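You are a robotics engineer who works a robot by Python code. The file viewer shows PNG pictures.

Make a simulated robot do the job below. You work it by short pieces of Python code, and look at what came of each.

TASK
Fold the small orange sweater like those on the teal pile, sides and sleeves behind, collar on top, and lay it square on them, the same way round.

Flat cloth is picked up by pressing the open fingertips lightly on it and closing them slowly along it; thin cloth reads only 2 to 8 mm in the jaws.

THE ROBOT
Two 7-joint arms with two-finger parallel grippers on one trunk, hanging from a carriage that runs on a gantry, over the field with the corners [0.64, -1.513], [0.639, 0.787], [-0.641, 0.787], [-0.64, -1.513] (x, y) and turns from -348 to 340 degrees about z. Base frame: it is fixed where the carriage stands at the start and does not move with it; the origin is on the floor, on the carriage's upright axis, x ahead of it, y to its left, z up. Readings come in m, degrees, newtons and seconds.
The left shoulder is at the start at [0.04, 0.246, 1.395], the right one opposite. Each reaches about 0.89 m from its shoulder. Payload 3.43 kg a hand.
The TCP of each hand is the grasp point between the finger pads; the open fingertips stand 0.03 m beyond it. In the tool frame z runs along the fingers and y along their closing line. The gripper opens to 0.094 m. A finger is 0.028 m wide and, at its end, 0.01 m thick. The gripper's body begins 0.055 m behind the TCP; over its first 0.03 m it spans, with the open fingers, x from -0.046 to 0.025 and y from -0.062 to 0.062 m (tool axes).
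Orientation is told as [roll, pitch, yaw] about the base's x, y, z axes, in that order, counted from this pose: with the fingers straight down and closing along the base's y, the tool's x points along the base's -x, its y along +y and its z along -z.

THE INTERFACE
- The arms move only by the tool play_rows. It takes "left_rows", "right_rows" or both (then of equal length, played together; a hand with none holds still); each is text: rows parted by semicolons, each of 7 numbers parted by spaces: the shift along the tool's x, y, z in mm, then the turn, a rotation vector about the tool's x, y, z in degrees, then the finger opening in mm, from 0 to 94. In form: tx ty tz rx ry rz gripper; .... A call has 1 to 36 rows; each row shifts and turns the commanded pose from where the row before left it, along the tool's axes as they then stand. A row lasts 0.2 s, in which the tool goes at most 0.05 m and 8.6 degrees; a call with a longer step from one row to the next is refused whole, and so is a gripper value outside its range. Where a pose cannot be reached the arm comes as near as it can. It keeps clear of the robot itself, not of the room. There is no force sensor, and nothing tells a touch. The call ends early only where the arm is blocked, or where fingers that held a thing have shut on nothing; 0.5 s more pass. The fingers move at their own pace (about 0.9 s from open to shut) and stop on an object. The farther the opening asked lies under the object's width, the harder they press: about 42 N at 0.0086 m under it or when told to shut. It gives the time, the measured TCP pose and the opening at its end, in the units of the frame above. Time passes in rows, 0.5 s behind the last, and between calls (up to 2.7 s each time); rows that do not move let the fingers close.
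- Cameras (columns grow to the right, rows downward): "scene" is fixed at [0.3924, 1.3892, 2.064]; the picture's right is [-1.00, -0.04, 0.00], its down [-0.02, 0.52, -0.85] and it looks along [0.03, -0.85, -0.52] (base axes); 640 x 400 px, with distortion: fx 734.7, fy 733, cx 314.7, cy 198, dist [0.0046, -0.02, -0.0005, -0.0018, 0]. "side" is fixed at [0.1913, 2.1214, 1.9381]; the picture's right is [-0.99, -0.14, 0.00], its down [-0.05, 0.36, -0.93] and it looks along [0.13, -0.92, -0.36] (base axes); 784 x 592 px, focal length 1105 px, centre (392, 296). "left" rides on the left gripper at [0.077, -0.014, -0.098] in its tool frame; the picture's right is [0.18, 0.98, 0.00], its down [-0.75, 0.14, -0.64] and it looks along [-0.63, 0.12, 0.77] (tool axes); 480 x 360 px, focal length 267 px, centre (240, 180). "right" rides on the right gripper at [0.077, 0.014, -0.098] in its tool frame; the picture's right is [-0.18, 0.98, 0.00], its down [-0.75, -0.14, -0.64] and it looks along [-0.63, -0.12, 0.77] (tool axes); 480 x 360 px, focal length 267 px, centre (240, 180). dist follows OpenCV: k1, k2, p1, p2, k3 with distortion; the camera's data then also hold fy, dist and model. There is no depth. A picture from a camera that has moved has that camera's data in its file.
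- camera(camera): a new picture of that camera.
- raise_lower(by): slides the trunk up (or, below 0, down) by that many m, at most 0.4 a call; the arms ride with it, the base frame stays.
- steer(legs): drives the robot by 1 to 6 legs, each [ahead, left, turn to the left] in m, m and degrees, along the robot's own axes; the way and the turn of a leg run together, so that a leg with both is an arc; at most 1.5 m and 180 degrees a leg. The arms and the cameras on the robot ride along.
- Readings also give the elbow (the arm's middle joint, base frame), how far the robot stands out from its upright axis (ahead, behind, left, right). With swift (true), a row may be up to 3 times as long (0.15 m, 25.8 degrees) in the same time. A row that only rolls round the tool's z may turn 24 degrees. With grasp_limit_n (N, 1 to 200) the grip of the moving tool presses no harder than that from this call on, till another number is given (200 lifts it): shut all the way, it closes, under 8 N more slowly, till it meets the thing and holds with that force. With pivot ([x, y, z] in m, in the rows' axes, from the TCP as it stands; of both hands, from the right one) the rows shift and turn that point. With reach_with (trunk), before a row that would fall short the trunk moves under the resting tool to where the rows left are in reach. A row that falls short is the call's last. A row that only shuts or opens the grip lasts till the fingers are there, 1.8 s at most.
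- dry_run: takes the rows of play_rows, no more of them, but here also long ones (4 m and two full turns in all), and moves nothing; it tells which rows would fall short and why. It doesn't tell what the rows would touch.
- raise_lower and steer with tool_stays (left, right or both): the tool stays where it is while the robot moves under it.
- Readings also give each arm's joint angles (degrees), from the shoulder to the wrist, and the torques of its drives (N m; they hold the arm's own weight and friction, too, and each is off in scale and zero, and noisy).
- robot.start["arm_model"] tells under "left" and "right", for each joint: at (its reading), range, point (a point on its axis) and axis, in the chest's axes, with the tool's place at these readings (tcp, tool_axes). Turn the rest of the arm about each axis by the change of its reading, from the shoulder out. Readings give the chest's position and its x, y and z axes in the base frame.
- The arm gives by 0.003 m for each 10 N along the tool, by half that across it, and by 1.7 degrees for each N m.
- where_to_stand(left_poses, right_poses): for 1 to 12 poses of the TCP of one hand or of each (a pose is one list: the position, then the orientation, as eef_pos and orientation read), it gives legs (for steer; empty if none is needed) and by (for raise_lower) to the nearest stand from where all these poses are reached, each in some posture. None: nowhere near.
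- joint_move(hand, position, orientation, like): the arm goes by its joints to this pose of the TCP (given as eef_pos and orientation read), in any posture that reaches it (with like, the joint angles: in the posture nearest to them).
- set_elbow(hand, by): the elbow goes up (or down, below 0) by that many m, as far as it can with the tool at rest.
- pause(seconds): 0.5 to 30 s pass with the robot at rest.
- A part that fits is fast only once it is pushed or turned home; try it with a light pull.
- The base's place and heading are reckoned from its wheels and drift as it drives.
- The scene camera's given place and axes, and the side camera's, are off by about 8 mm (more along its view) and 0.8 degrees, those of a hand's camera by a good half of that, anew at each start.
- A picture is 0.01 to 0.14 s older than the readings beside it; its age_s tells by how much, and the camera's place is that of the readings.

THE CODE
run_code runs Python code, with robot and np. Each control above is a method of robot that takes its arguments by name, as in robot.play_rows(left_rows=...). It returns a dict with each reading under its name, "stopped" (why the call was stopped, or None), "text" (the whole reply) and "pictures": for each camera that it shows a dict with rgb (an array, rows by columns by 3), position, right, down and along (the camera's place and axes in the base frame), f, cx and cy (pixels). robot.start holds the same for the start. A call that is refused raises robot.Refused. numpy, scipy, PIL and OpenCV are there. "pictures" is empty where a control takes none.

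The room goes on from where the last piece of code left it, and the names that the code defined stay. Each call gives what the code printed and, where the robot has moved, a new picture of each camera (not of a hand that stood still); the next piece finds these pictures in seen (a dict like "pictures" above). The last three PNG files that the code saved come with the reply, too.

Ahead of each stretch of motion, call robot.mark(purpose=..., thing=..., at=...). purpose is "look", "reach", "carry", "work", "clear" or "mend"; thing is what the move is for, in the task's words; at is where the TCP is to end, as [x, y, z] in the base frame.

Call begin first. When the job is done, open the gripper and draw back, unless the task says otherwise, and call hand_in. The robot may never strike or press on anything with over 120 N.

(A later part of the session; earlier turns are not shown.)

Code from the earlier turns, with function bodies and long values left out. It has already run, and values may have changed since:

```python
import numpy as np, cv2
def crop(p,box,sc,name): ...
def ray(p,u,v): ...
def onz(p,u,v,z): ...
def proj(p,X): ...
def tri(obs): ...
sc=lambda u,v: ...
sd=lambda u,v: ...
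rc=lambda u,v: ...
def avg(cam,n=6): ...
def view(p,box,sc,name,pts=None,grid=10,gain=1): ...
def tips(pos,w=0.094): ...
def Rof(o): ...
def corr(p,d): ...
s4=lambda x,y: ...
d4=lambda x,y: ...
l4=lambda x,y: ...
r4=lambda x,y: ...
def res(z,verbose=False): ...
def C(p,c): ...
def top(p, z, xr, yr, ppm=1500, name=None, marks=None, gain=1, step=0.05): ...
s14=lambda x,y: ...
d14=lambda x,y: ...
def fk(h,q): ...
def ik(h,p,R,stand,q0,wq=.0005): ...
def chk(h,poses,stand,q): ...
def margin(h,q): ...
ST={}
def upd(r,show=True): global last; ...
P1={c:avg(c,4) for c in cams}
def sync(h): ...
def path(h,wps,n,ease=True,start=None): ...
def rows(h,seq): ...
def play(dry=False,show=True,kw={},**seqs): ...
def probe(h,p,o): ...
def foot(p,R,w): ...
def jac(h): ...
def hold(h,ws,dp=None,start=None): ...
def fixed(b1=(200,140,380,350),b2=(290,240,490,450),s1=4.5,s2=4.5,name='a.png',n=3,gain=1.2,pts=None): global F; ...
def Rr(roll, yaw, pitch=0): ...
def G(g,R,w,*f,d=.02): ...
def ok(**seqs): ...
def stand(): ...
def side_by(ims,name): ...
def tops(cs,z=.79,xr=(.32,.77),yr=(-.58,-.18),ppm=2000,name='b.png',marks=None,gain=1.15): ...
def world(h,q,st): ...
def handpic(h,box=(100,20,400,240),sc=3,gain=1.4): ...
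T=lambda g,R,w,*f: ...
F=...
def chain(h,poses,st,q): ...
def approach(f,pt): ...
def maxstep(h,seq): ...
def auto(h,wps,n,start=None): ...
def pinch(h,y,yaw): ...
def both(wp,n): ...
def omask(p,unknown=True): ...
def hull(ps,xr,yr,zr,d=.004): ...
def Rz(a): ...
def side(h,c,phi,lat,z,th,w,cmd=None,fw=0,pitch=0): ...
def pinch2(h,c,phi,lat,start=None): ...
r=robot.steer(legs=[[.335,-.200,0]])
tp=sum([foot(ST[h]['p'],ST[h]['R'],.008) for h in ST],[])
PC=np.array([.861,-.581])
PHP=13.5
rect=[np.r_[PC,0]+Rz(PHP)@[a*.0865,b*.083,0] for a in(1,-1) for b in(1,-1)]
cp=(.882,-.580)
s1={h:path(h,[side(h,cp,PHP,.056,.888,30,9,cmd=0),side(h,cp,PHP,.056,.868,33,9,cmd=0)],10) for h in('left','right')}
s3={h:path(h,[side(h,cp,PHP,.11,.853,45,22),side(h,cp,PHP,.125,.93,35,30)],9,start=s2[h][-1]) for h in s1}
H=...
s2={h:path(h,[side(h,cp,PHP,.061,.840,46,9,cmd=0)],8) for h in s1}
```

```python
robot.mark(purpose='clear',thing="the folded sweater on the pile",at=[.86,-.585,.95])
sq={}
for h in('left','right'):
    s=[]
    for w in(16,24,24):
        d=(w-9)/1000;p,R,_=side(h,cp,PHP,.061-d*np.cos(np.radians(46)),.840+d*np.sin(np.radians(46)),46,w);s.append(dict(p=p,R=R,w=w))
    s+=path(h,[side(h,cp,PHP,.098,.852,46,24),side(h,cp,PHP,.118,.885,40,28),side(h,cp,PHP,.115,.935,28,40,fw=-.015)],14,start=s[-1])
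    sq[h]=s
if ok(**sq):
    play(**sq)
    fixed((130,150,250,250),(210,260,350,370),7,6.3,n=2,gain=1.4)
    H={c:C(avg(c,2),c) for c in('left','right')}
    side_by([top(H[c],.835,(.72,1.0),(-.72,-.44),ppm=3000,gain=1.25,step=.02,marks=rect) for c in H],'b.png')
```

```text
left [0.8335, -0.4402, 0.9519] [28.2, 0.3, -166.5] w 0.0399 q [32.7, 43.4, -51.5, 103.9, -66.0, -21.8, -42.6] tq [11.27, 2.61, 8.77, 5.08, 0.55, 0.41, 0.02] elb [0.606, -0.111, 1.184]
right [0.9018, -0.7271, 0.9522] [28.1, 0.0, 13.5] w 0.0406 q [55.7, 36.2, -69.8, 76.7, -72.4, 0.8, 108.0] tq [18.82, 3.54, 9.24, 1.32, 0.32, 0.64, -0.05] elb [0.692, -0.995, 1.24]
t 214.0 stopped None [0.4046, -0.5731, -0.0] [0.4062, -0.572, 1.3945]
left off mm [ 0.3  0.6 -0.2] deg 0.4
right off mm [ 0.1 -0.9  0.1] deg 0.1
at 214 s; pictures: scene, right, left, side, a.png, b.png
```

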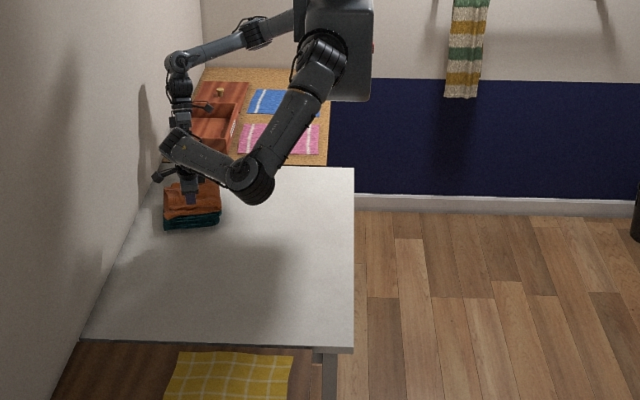

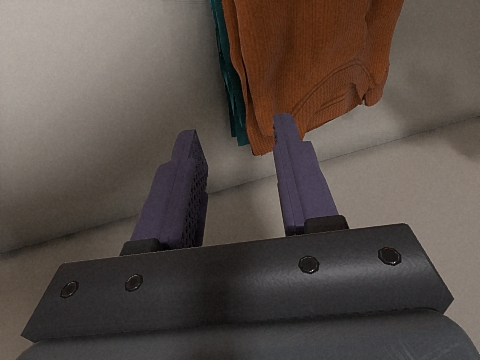

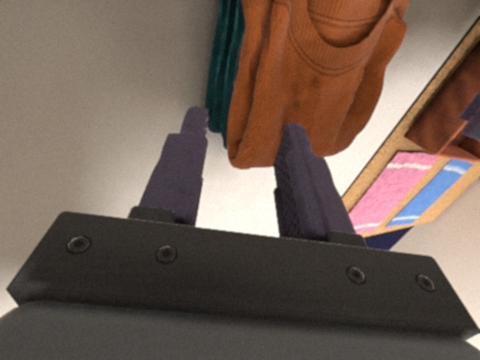

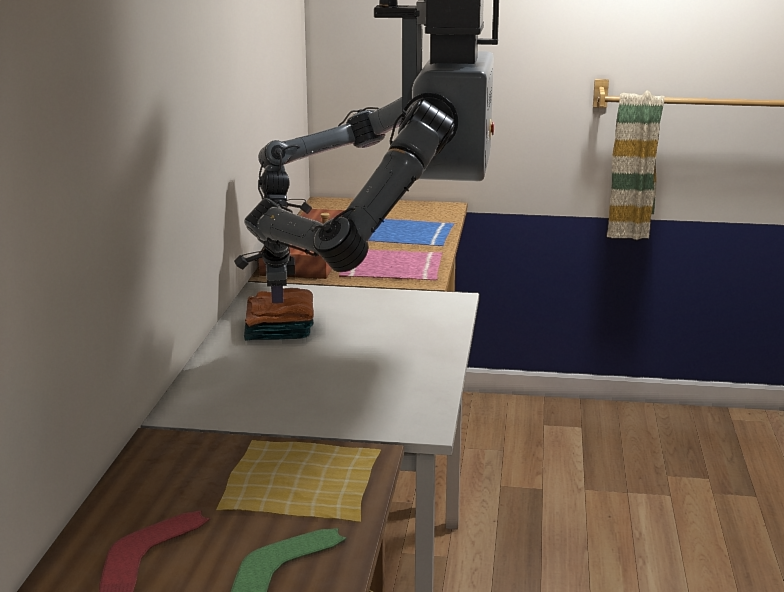

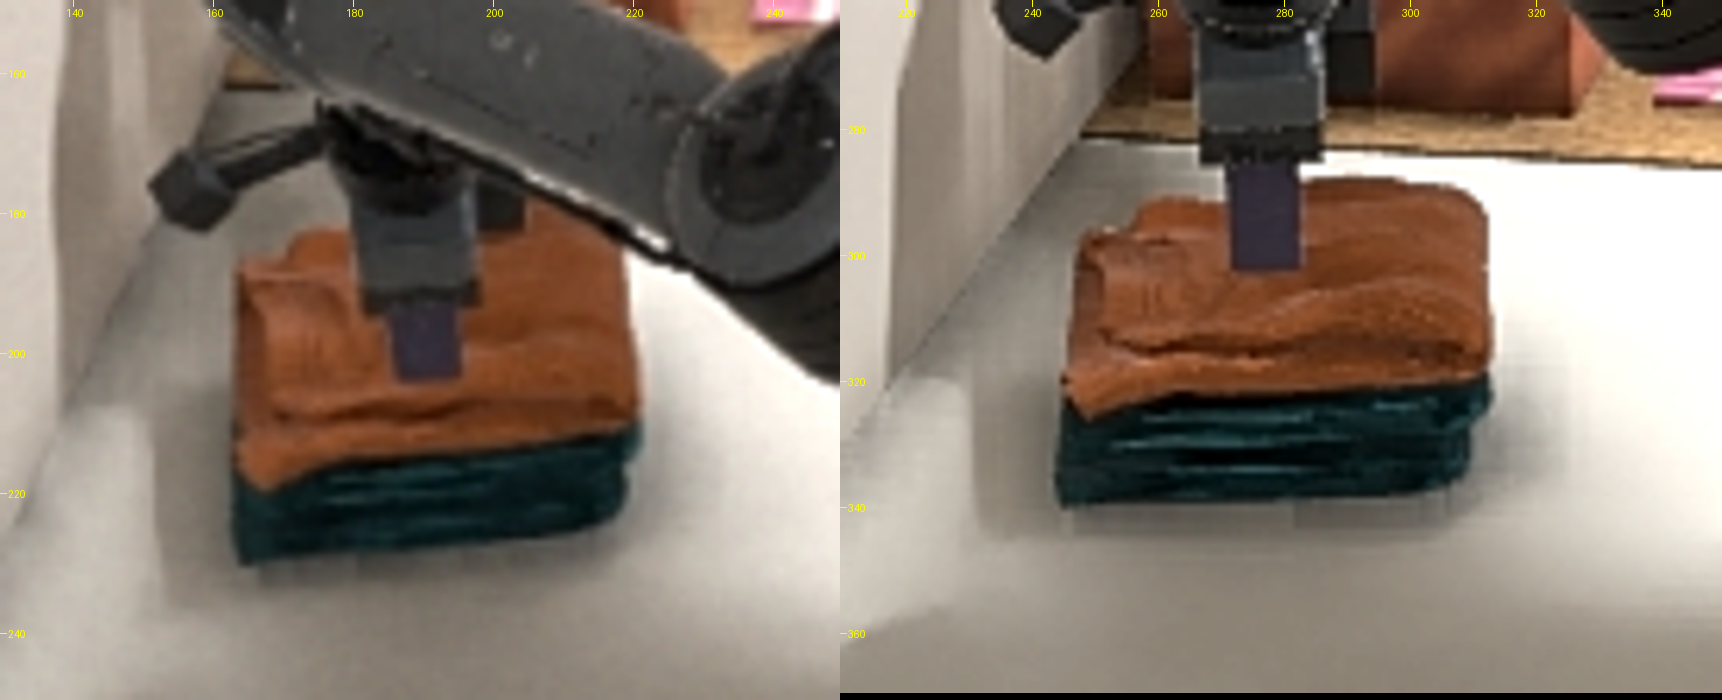

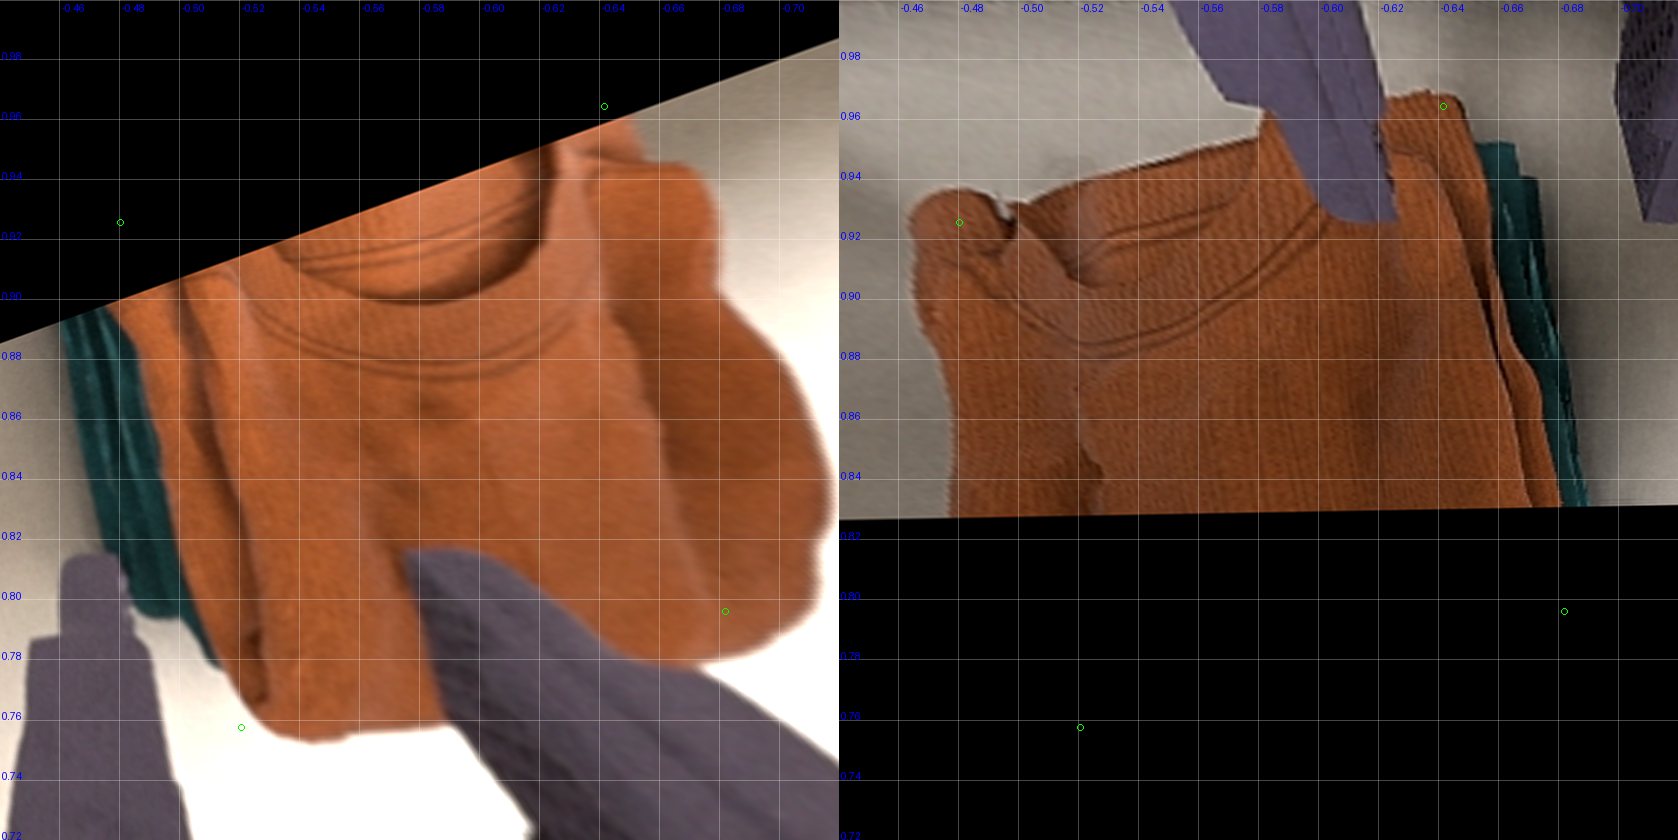

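```python
robot.mark(purpose='clear',thing="the pile with the folded sweater",at=[.66,-.58,.99])
r=robot.steer(legs=[[-.12,0,0]]);upd(r,False);sync('left');sync('right')
sq={'left':path('left',[((.64,-.42,.975),Rz(8)@Rr(-20,180),90)],8),'right':path('right',[((.68,-.74,.975),Rz(8)@Rr(20,0),90)],8)}
if ok(**sq): play(**sq)
fixed((140,160,250,245),(225,272,335,357),7.5,7.5,n=4,gain=1.2)
H={c:C(avg(c,3),c) for c in('left','right')}
side_by([top(F['scene'],.84,(.70,1.02),(-.74,-.42),ppm=2700,gain=1.2,step=.02,marks=rect),top(H['right'],.835,(.70,1.02),(-.74,-.42),ppm=2700,gain=1.25,step=.02,marks=rect)],'b.png')
```

```text
left [0.64, -0.4195, 0.9751] [20.0, -0.1, -171.9] w 0.0903 q [38.6, 51.1, -61.3, 119.5, -72.1, -24.0, -30.4] tq [9.49, 3.02, 8.67, 4.34, 0.36, 0.35, -0.02] elb [0.488, -0.08, 1.221]
right [0.6799, -0.7404, 0.9747] [20.1, -0.2, 8.1] w 0.0899 q [50.4, 49.3, -69.9, 108.5, -72.3, -12.3, 130.5] tq [14.79, 4.62, 9.12, 1.63, 0.46, 0.47, -0.05] elb [0.52, -1.057, 1.248]
t 217.6 stopped None [0.2879, -0.5707, -0.0] [0.2878, -0.5717, 1.3947]
left off mm [0.  0.5 0.1] deg 0.1
right off mm [-0.1 -0.4 -0.3] deg 0.2
at 218 s; pictures: scene, right, left, side, a.png, b.png
```

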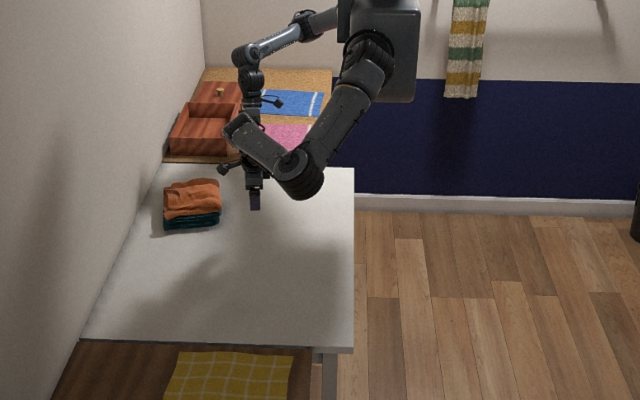

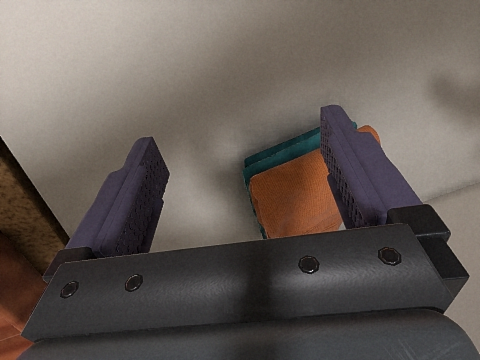

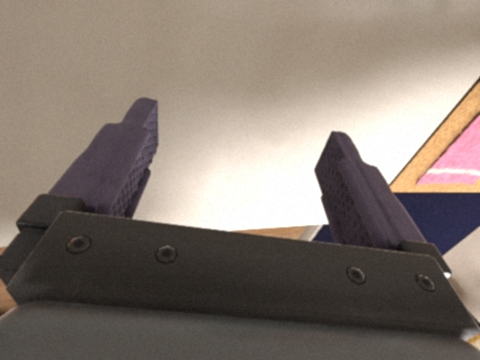

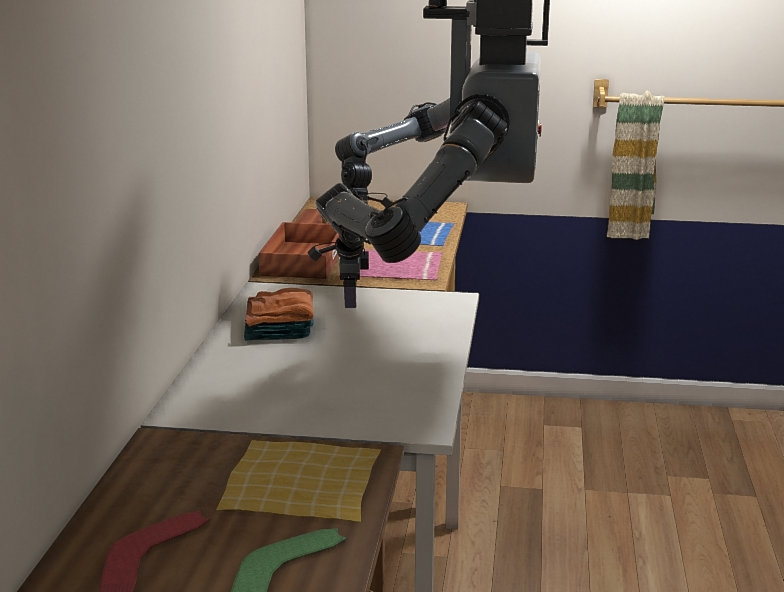

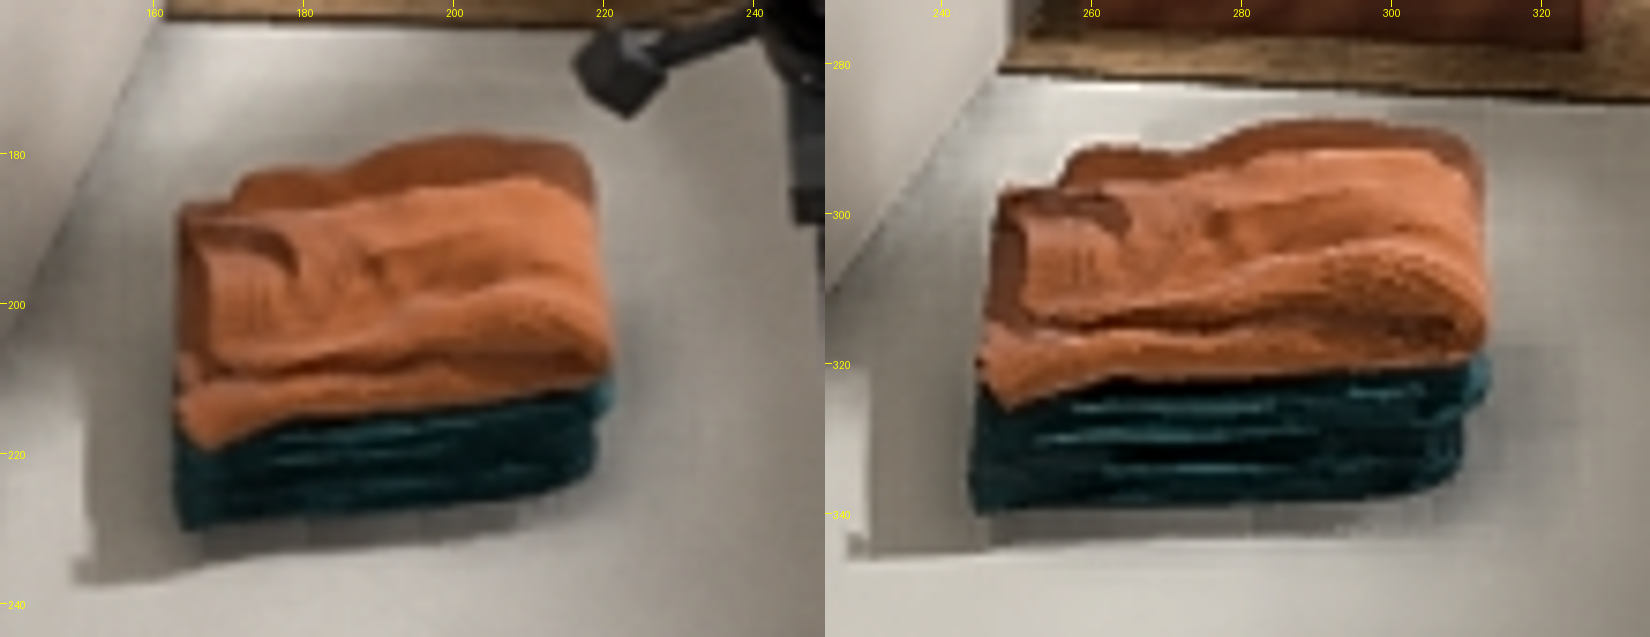

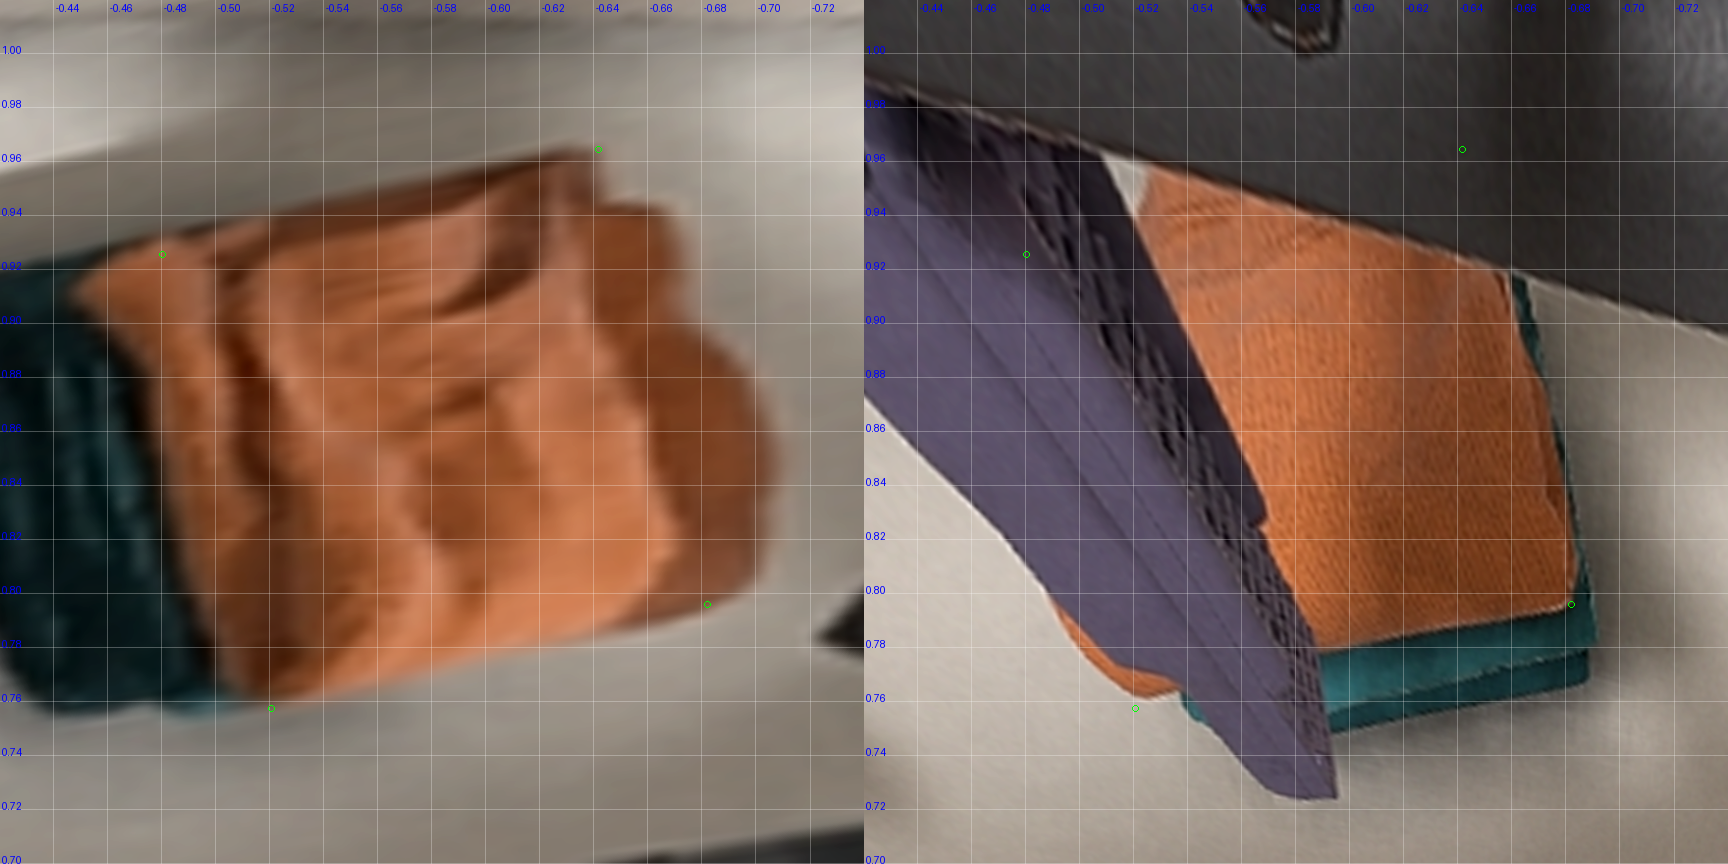

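```python
ims=[]
for c,box,s in(('scene',(140,60,350,400),2.4),('side',(90,190,480,592),2.03)):
    for p in(P1[c],F[c]): ims.append(view(p,box,s,None,None,grid=0))
side_by(ims[:2],'a.png');side_by(ims[2:],'b.png')
side_by([view(p,(150,170,235,240),10,None,None,grid=10,gain=1.8) for p in(P1['scene'],F['scene'])],'c.png')
```

```text
at 218 s; pictures: a.png, b.png, c.png
```

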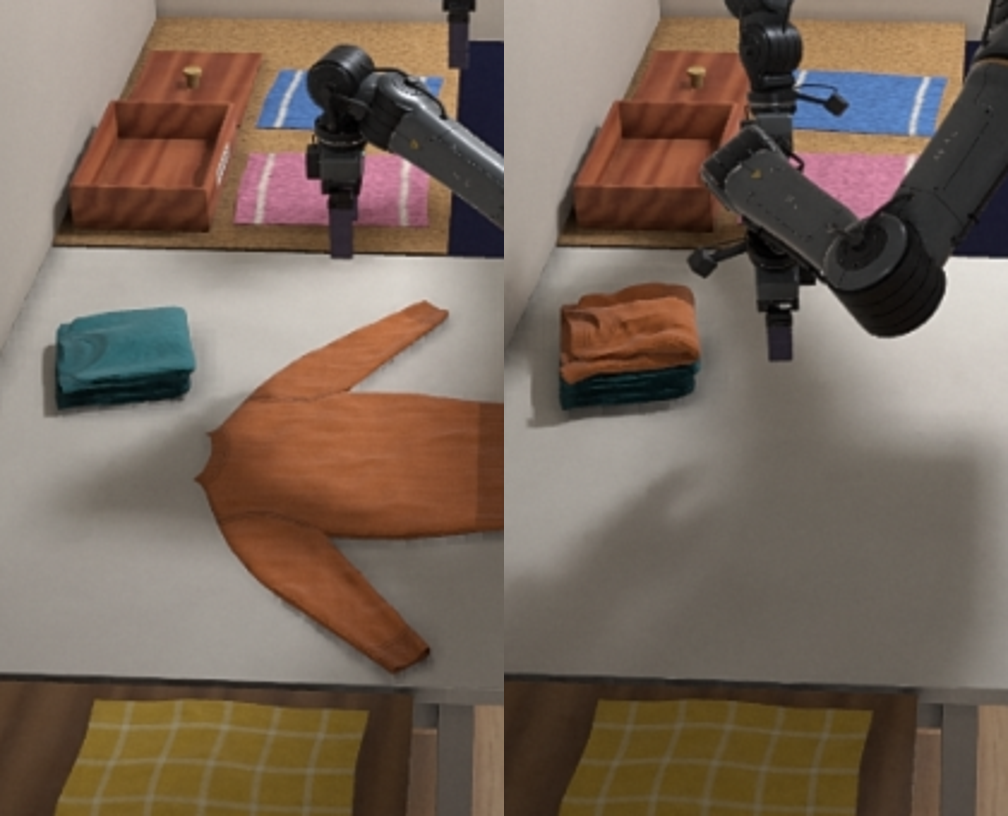

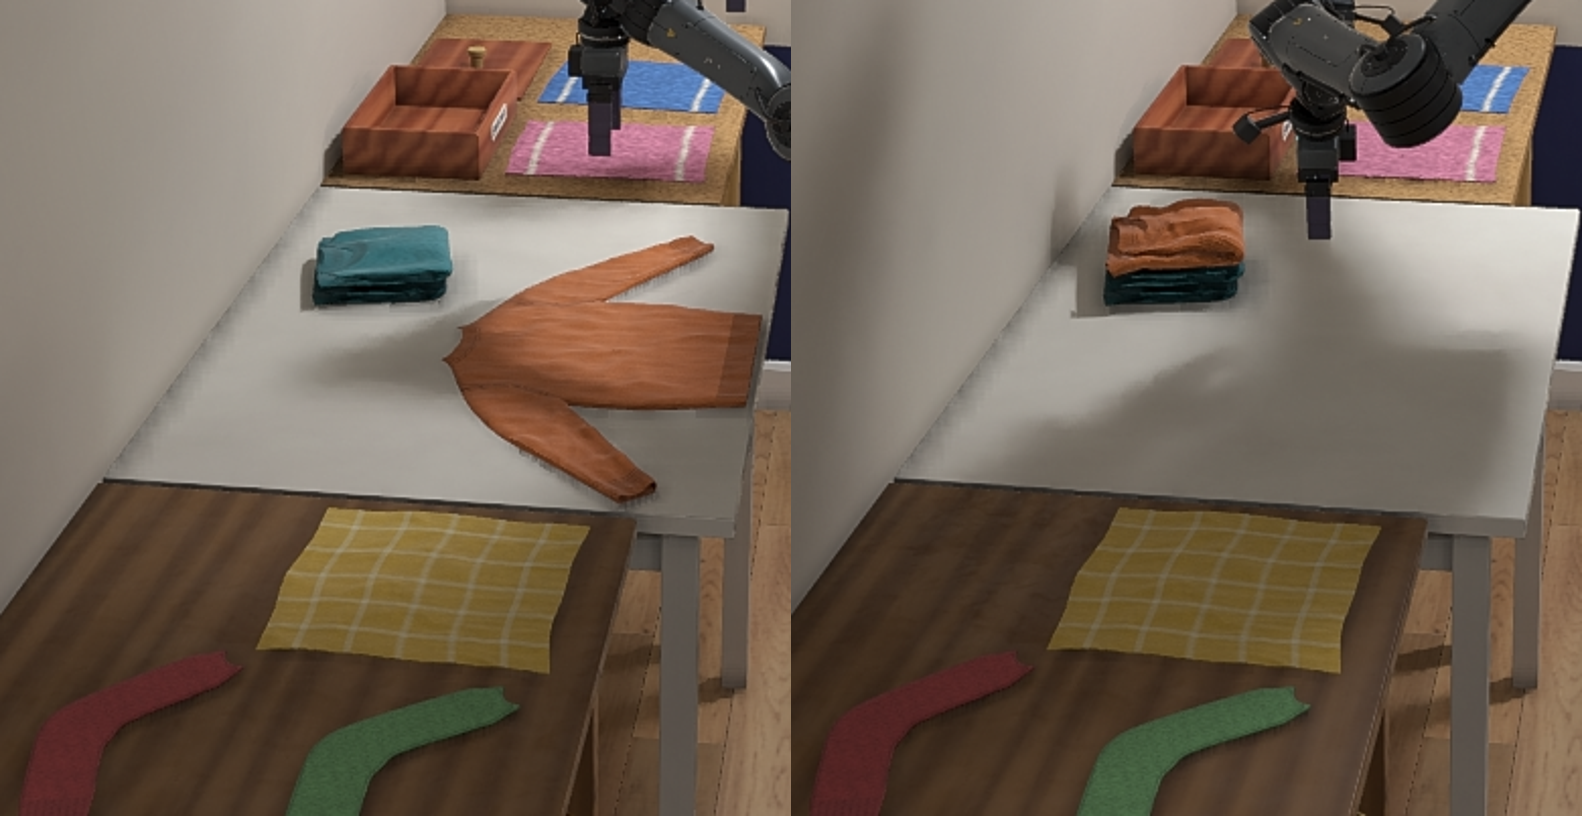

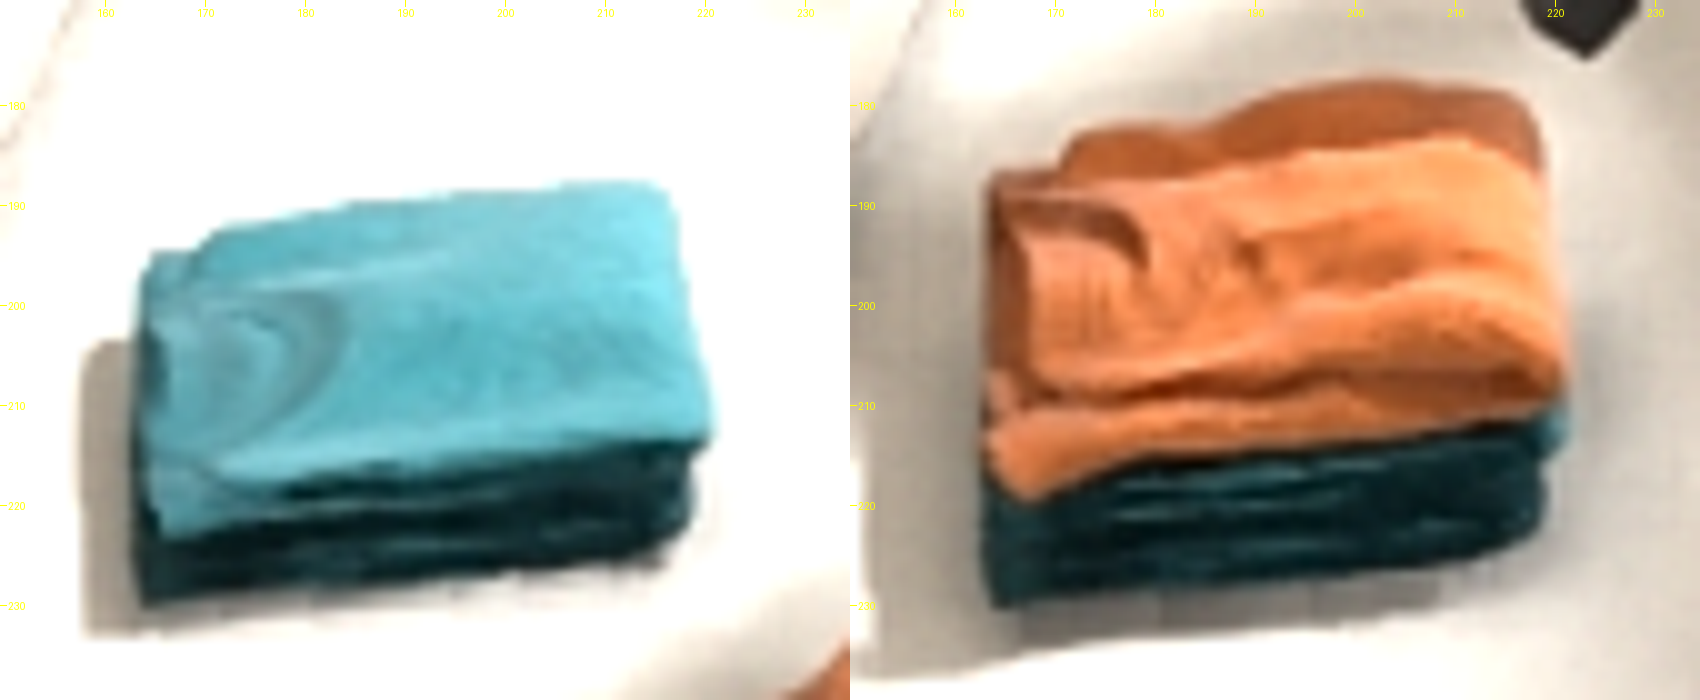

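Request:
hand_in()

```text
Handed in.
```

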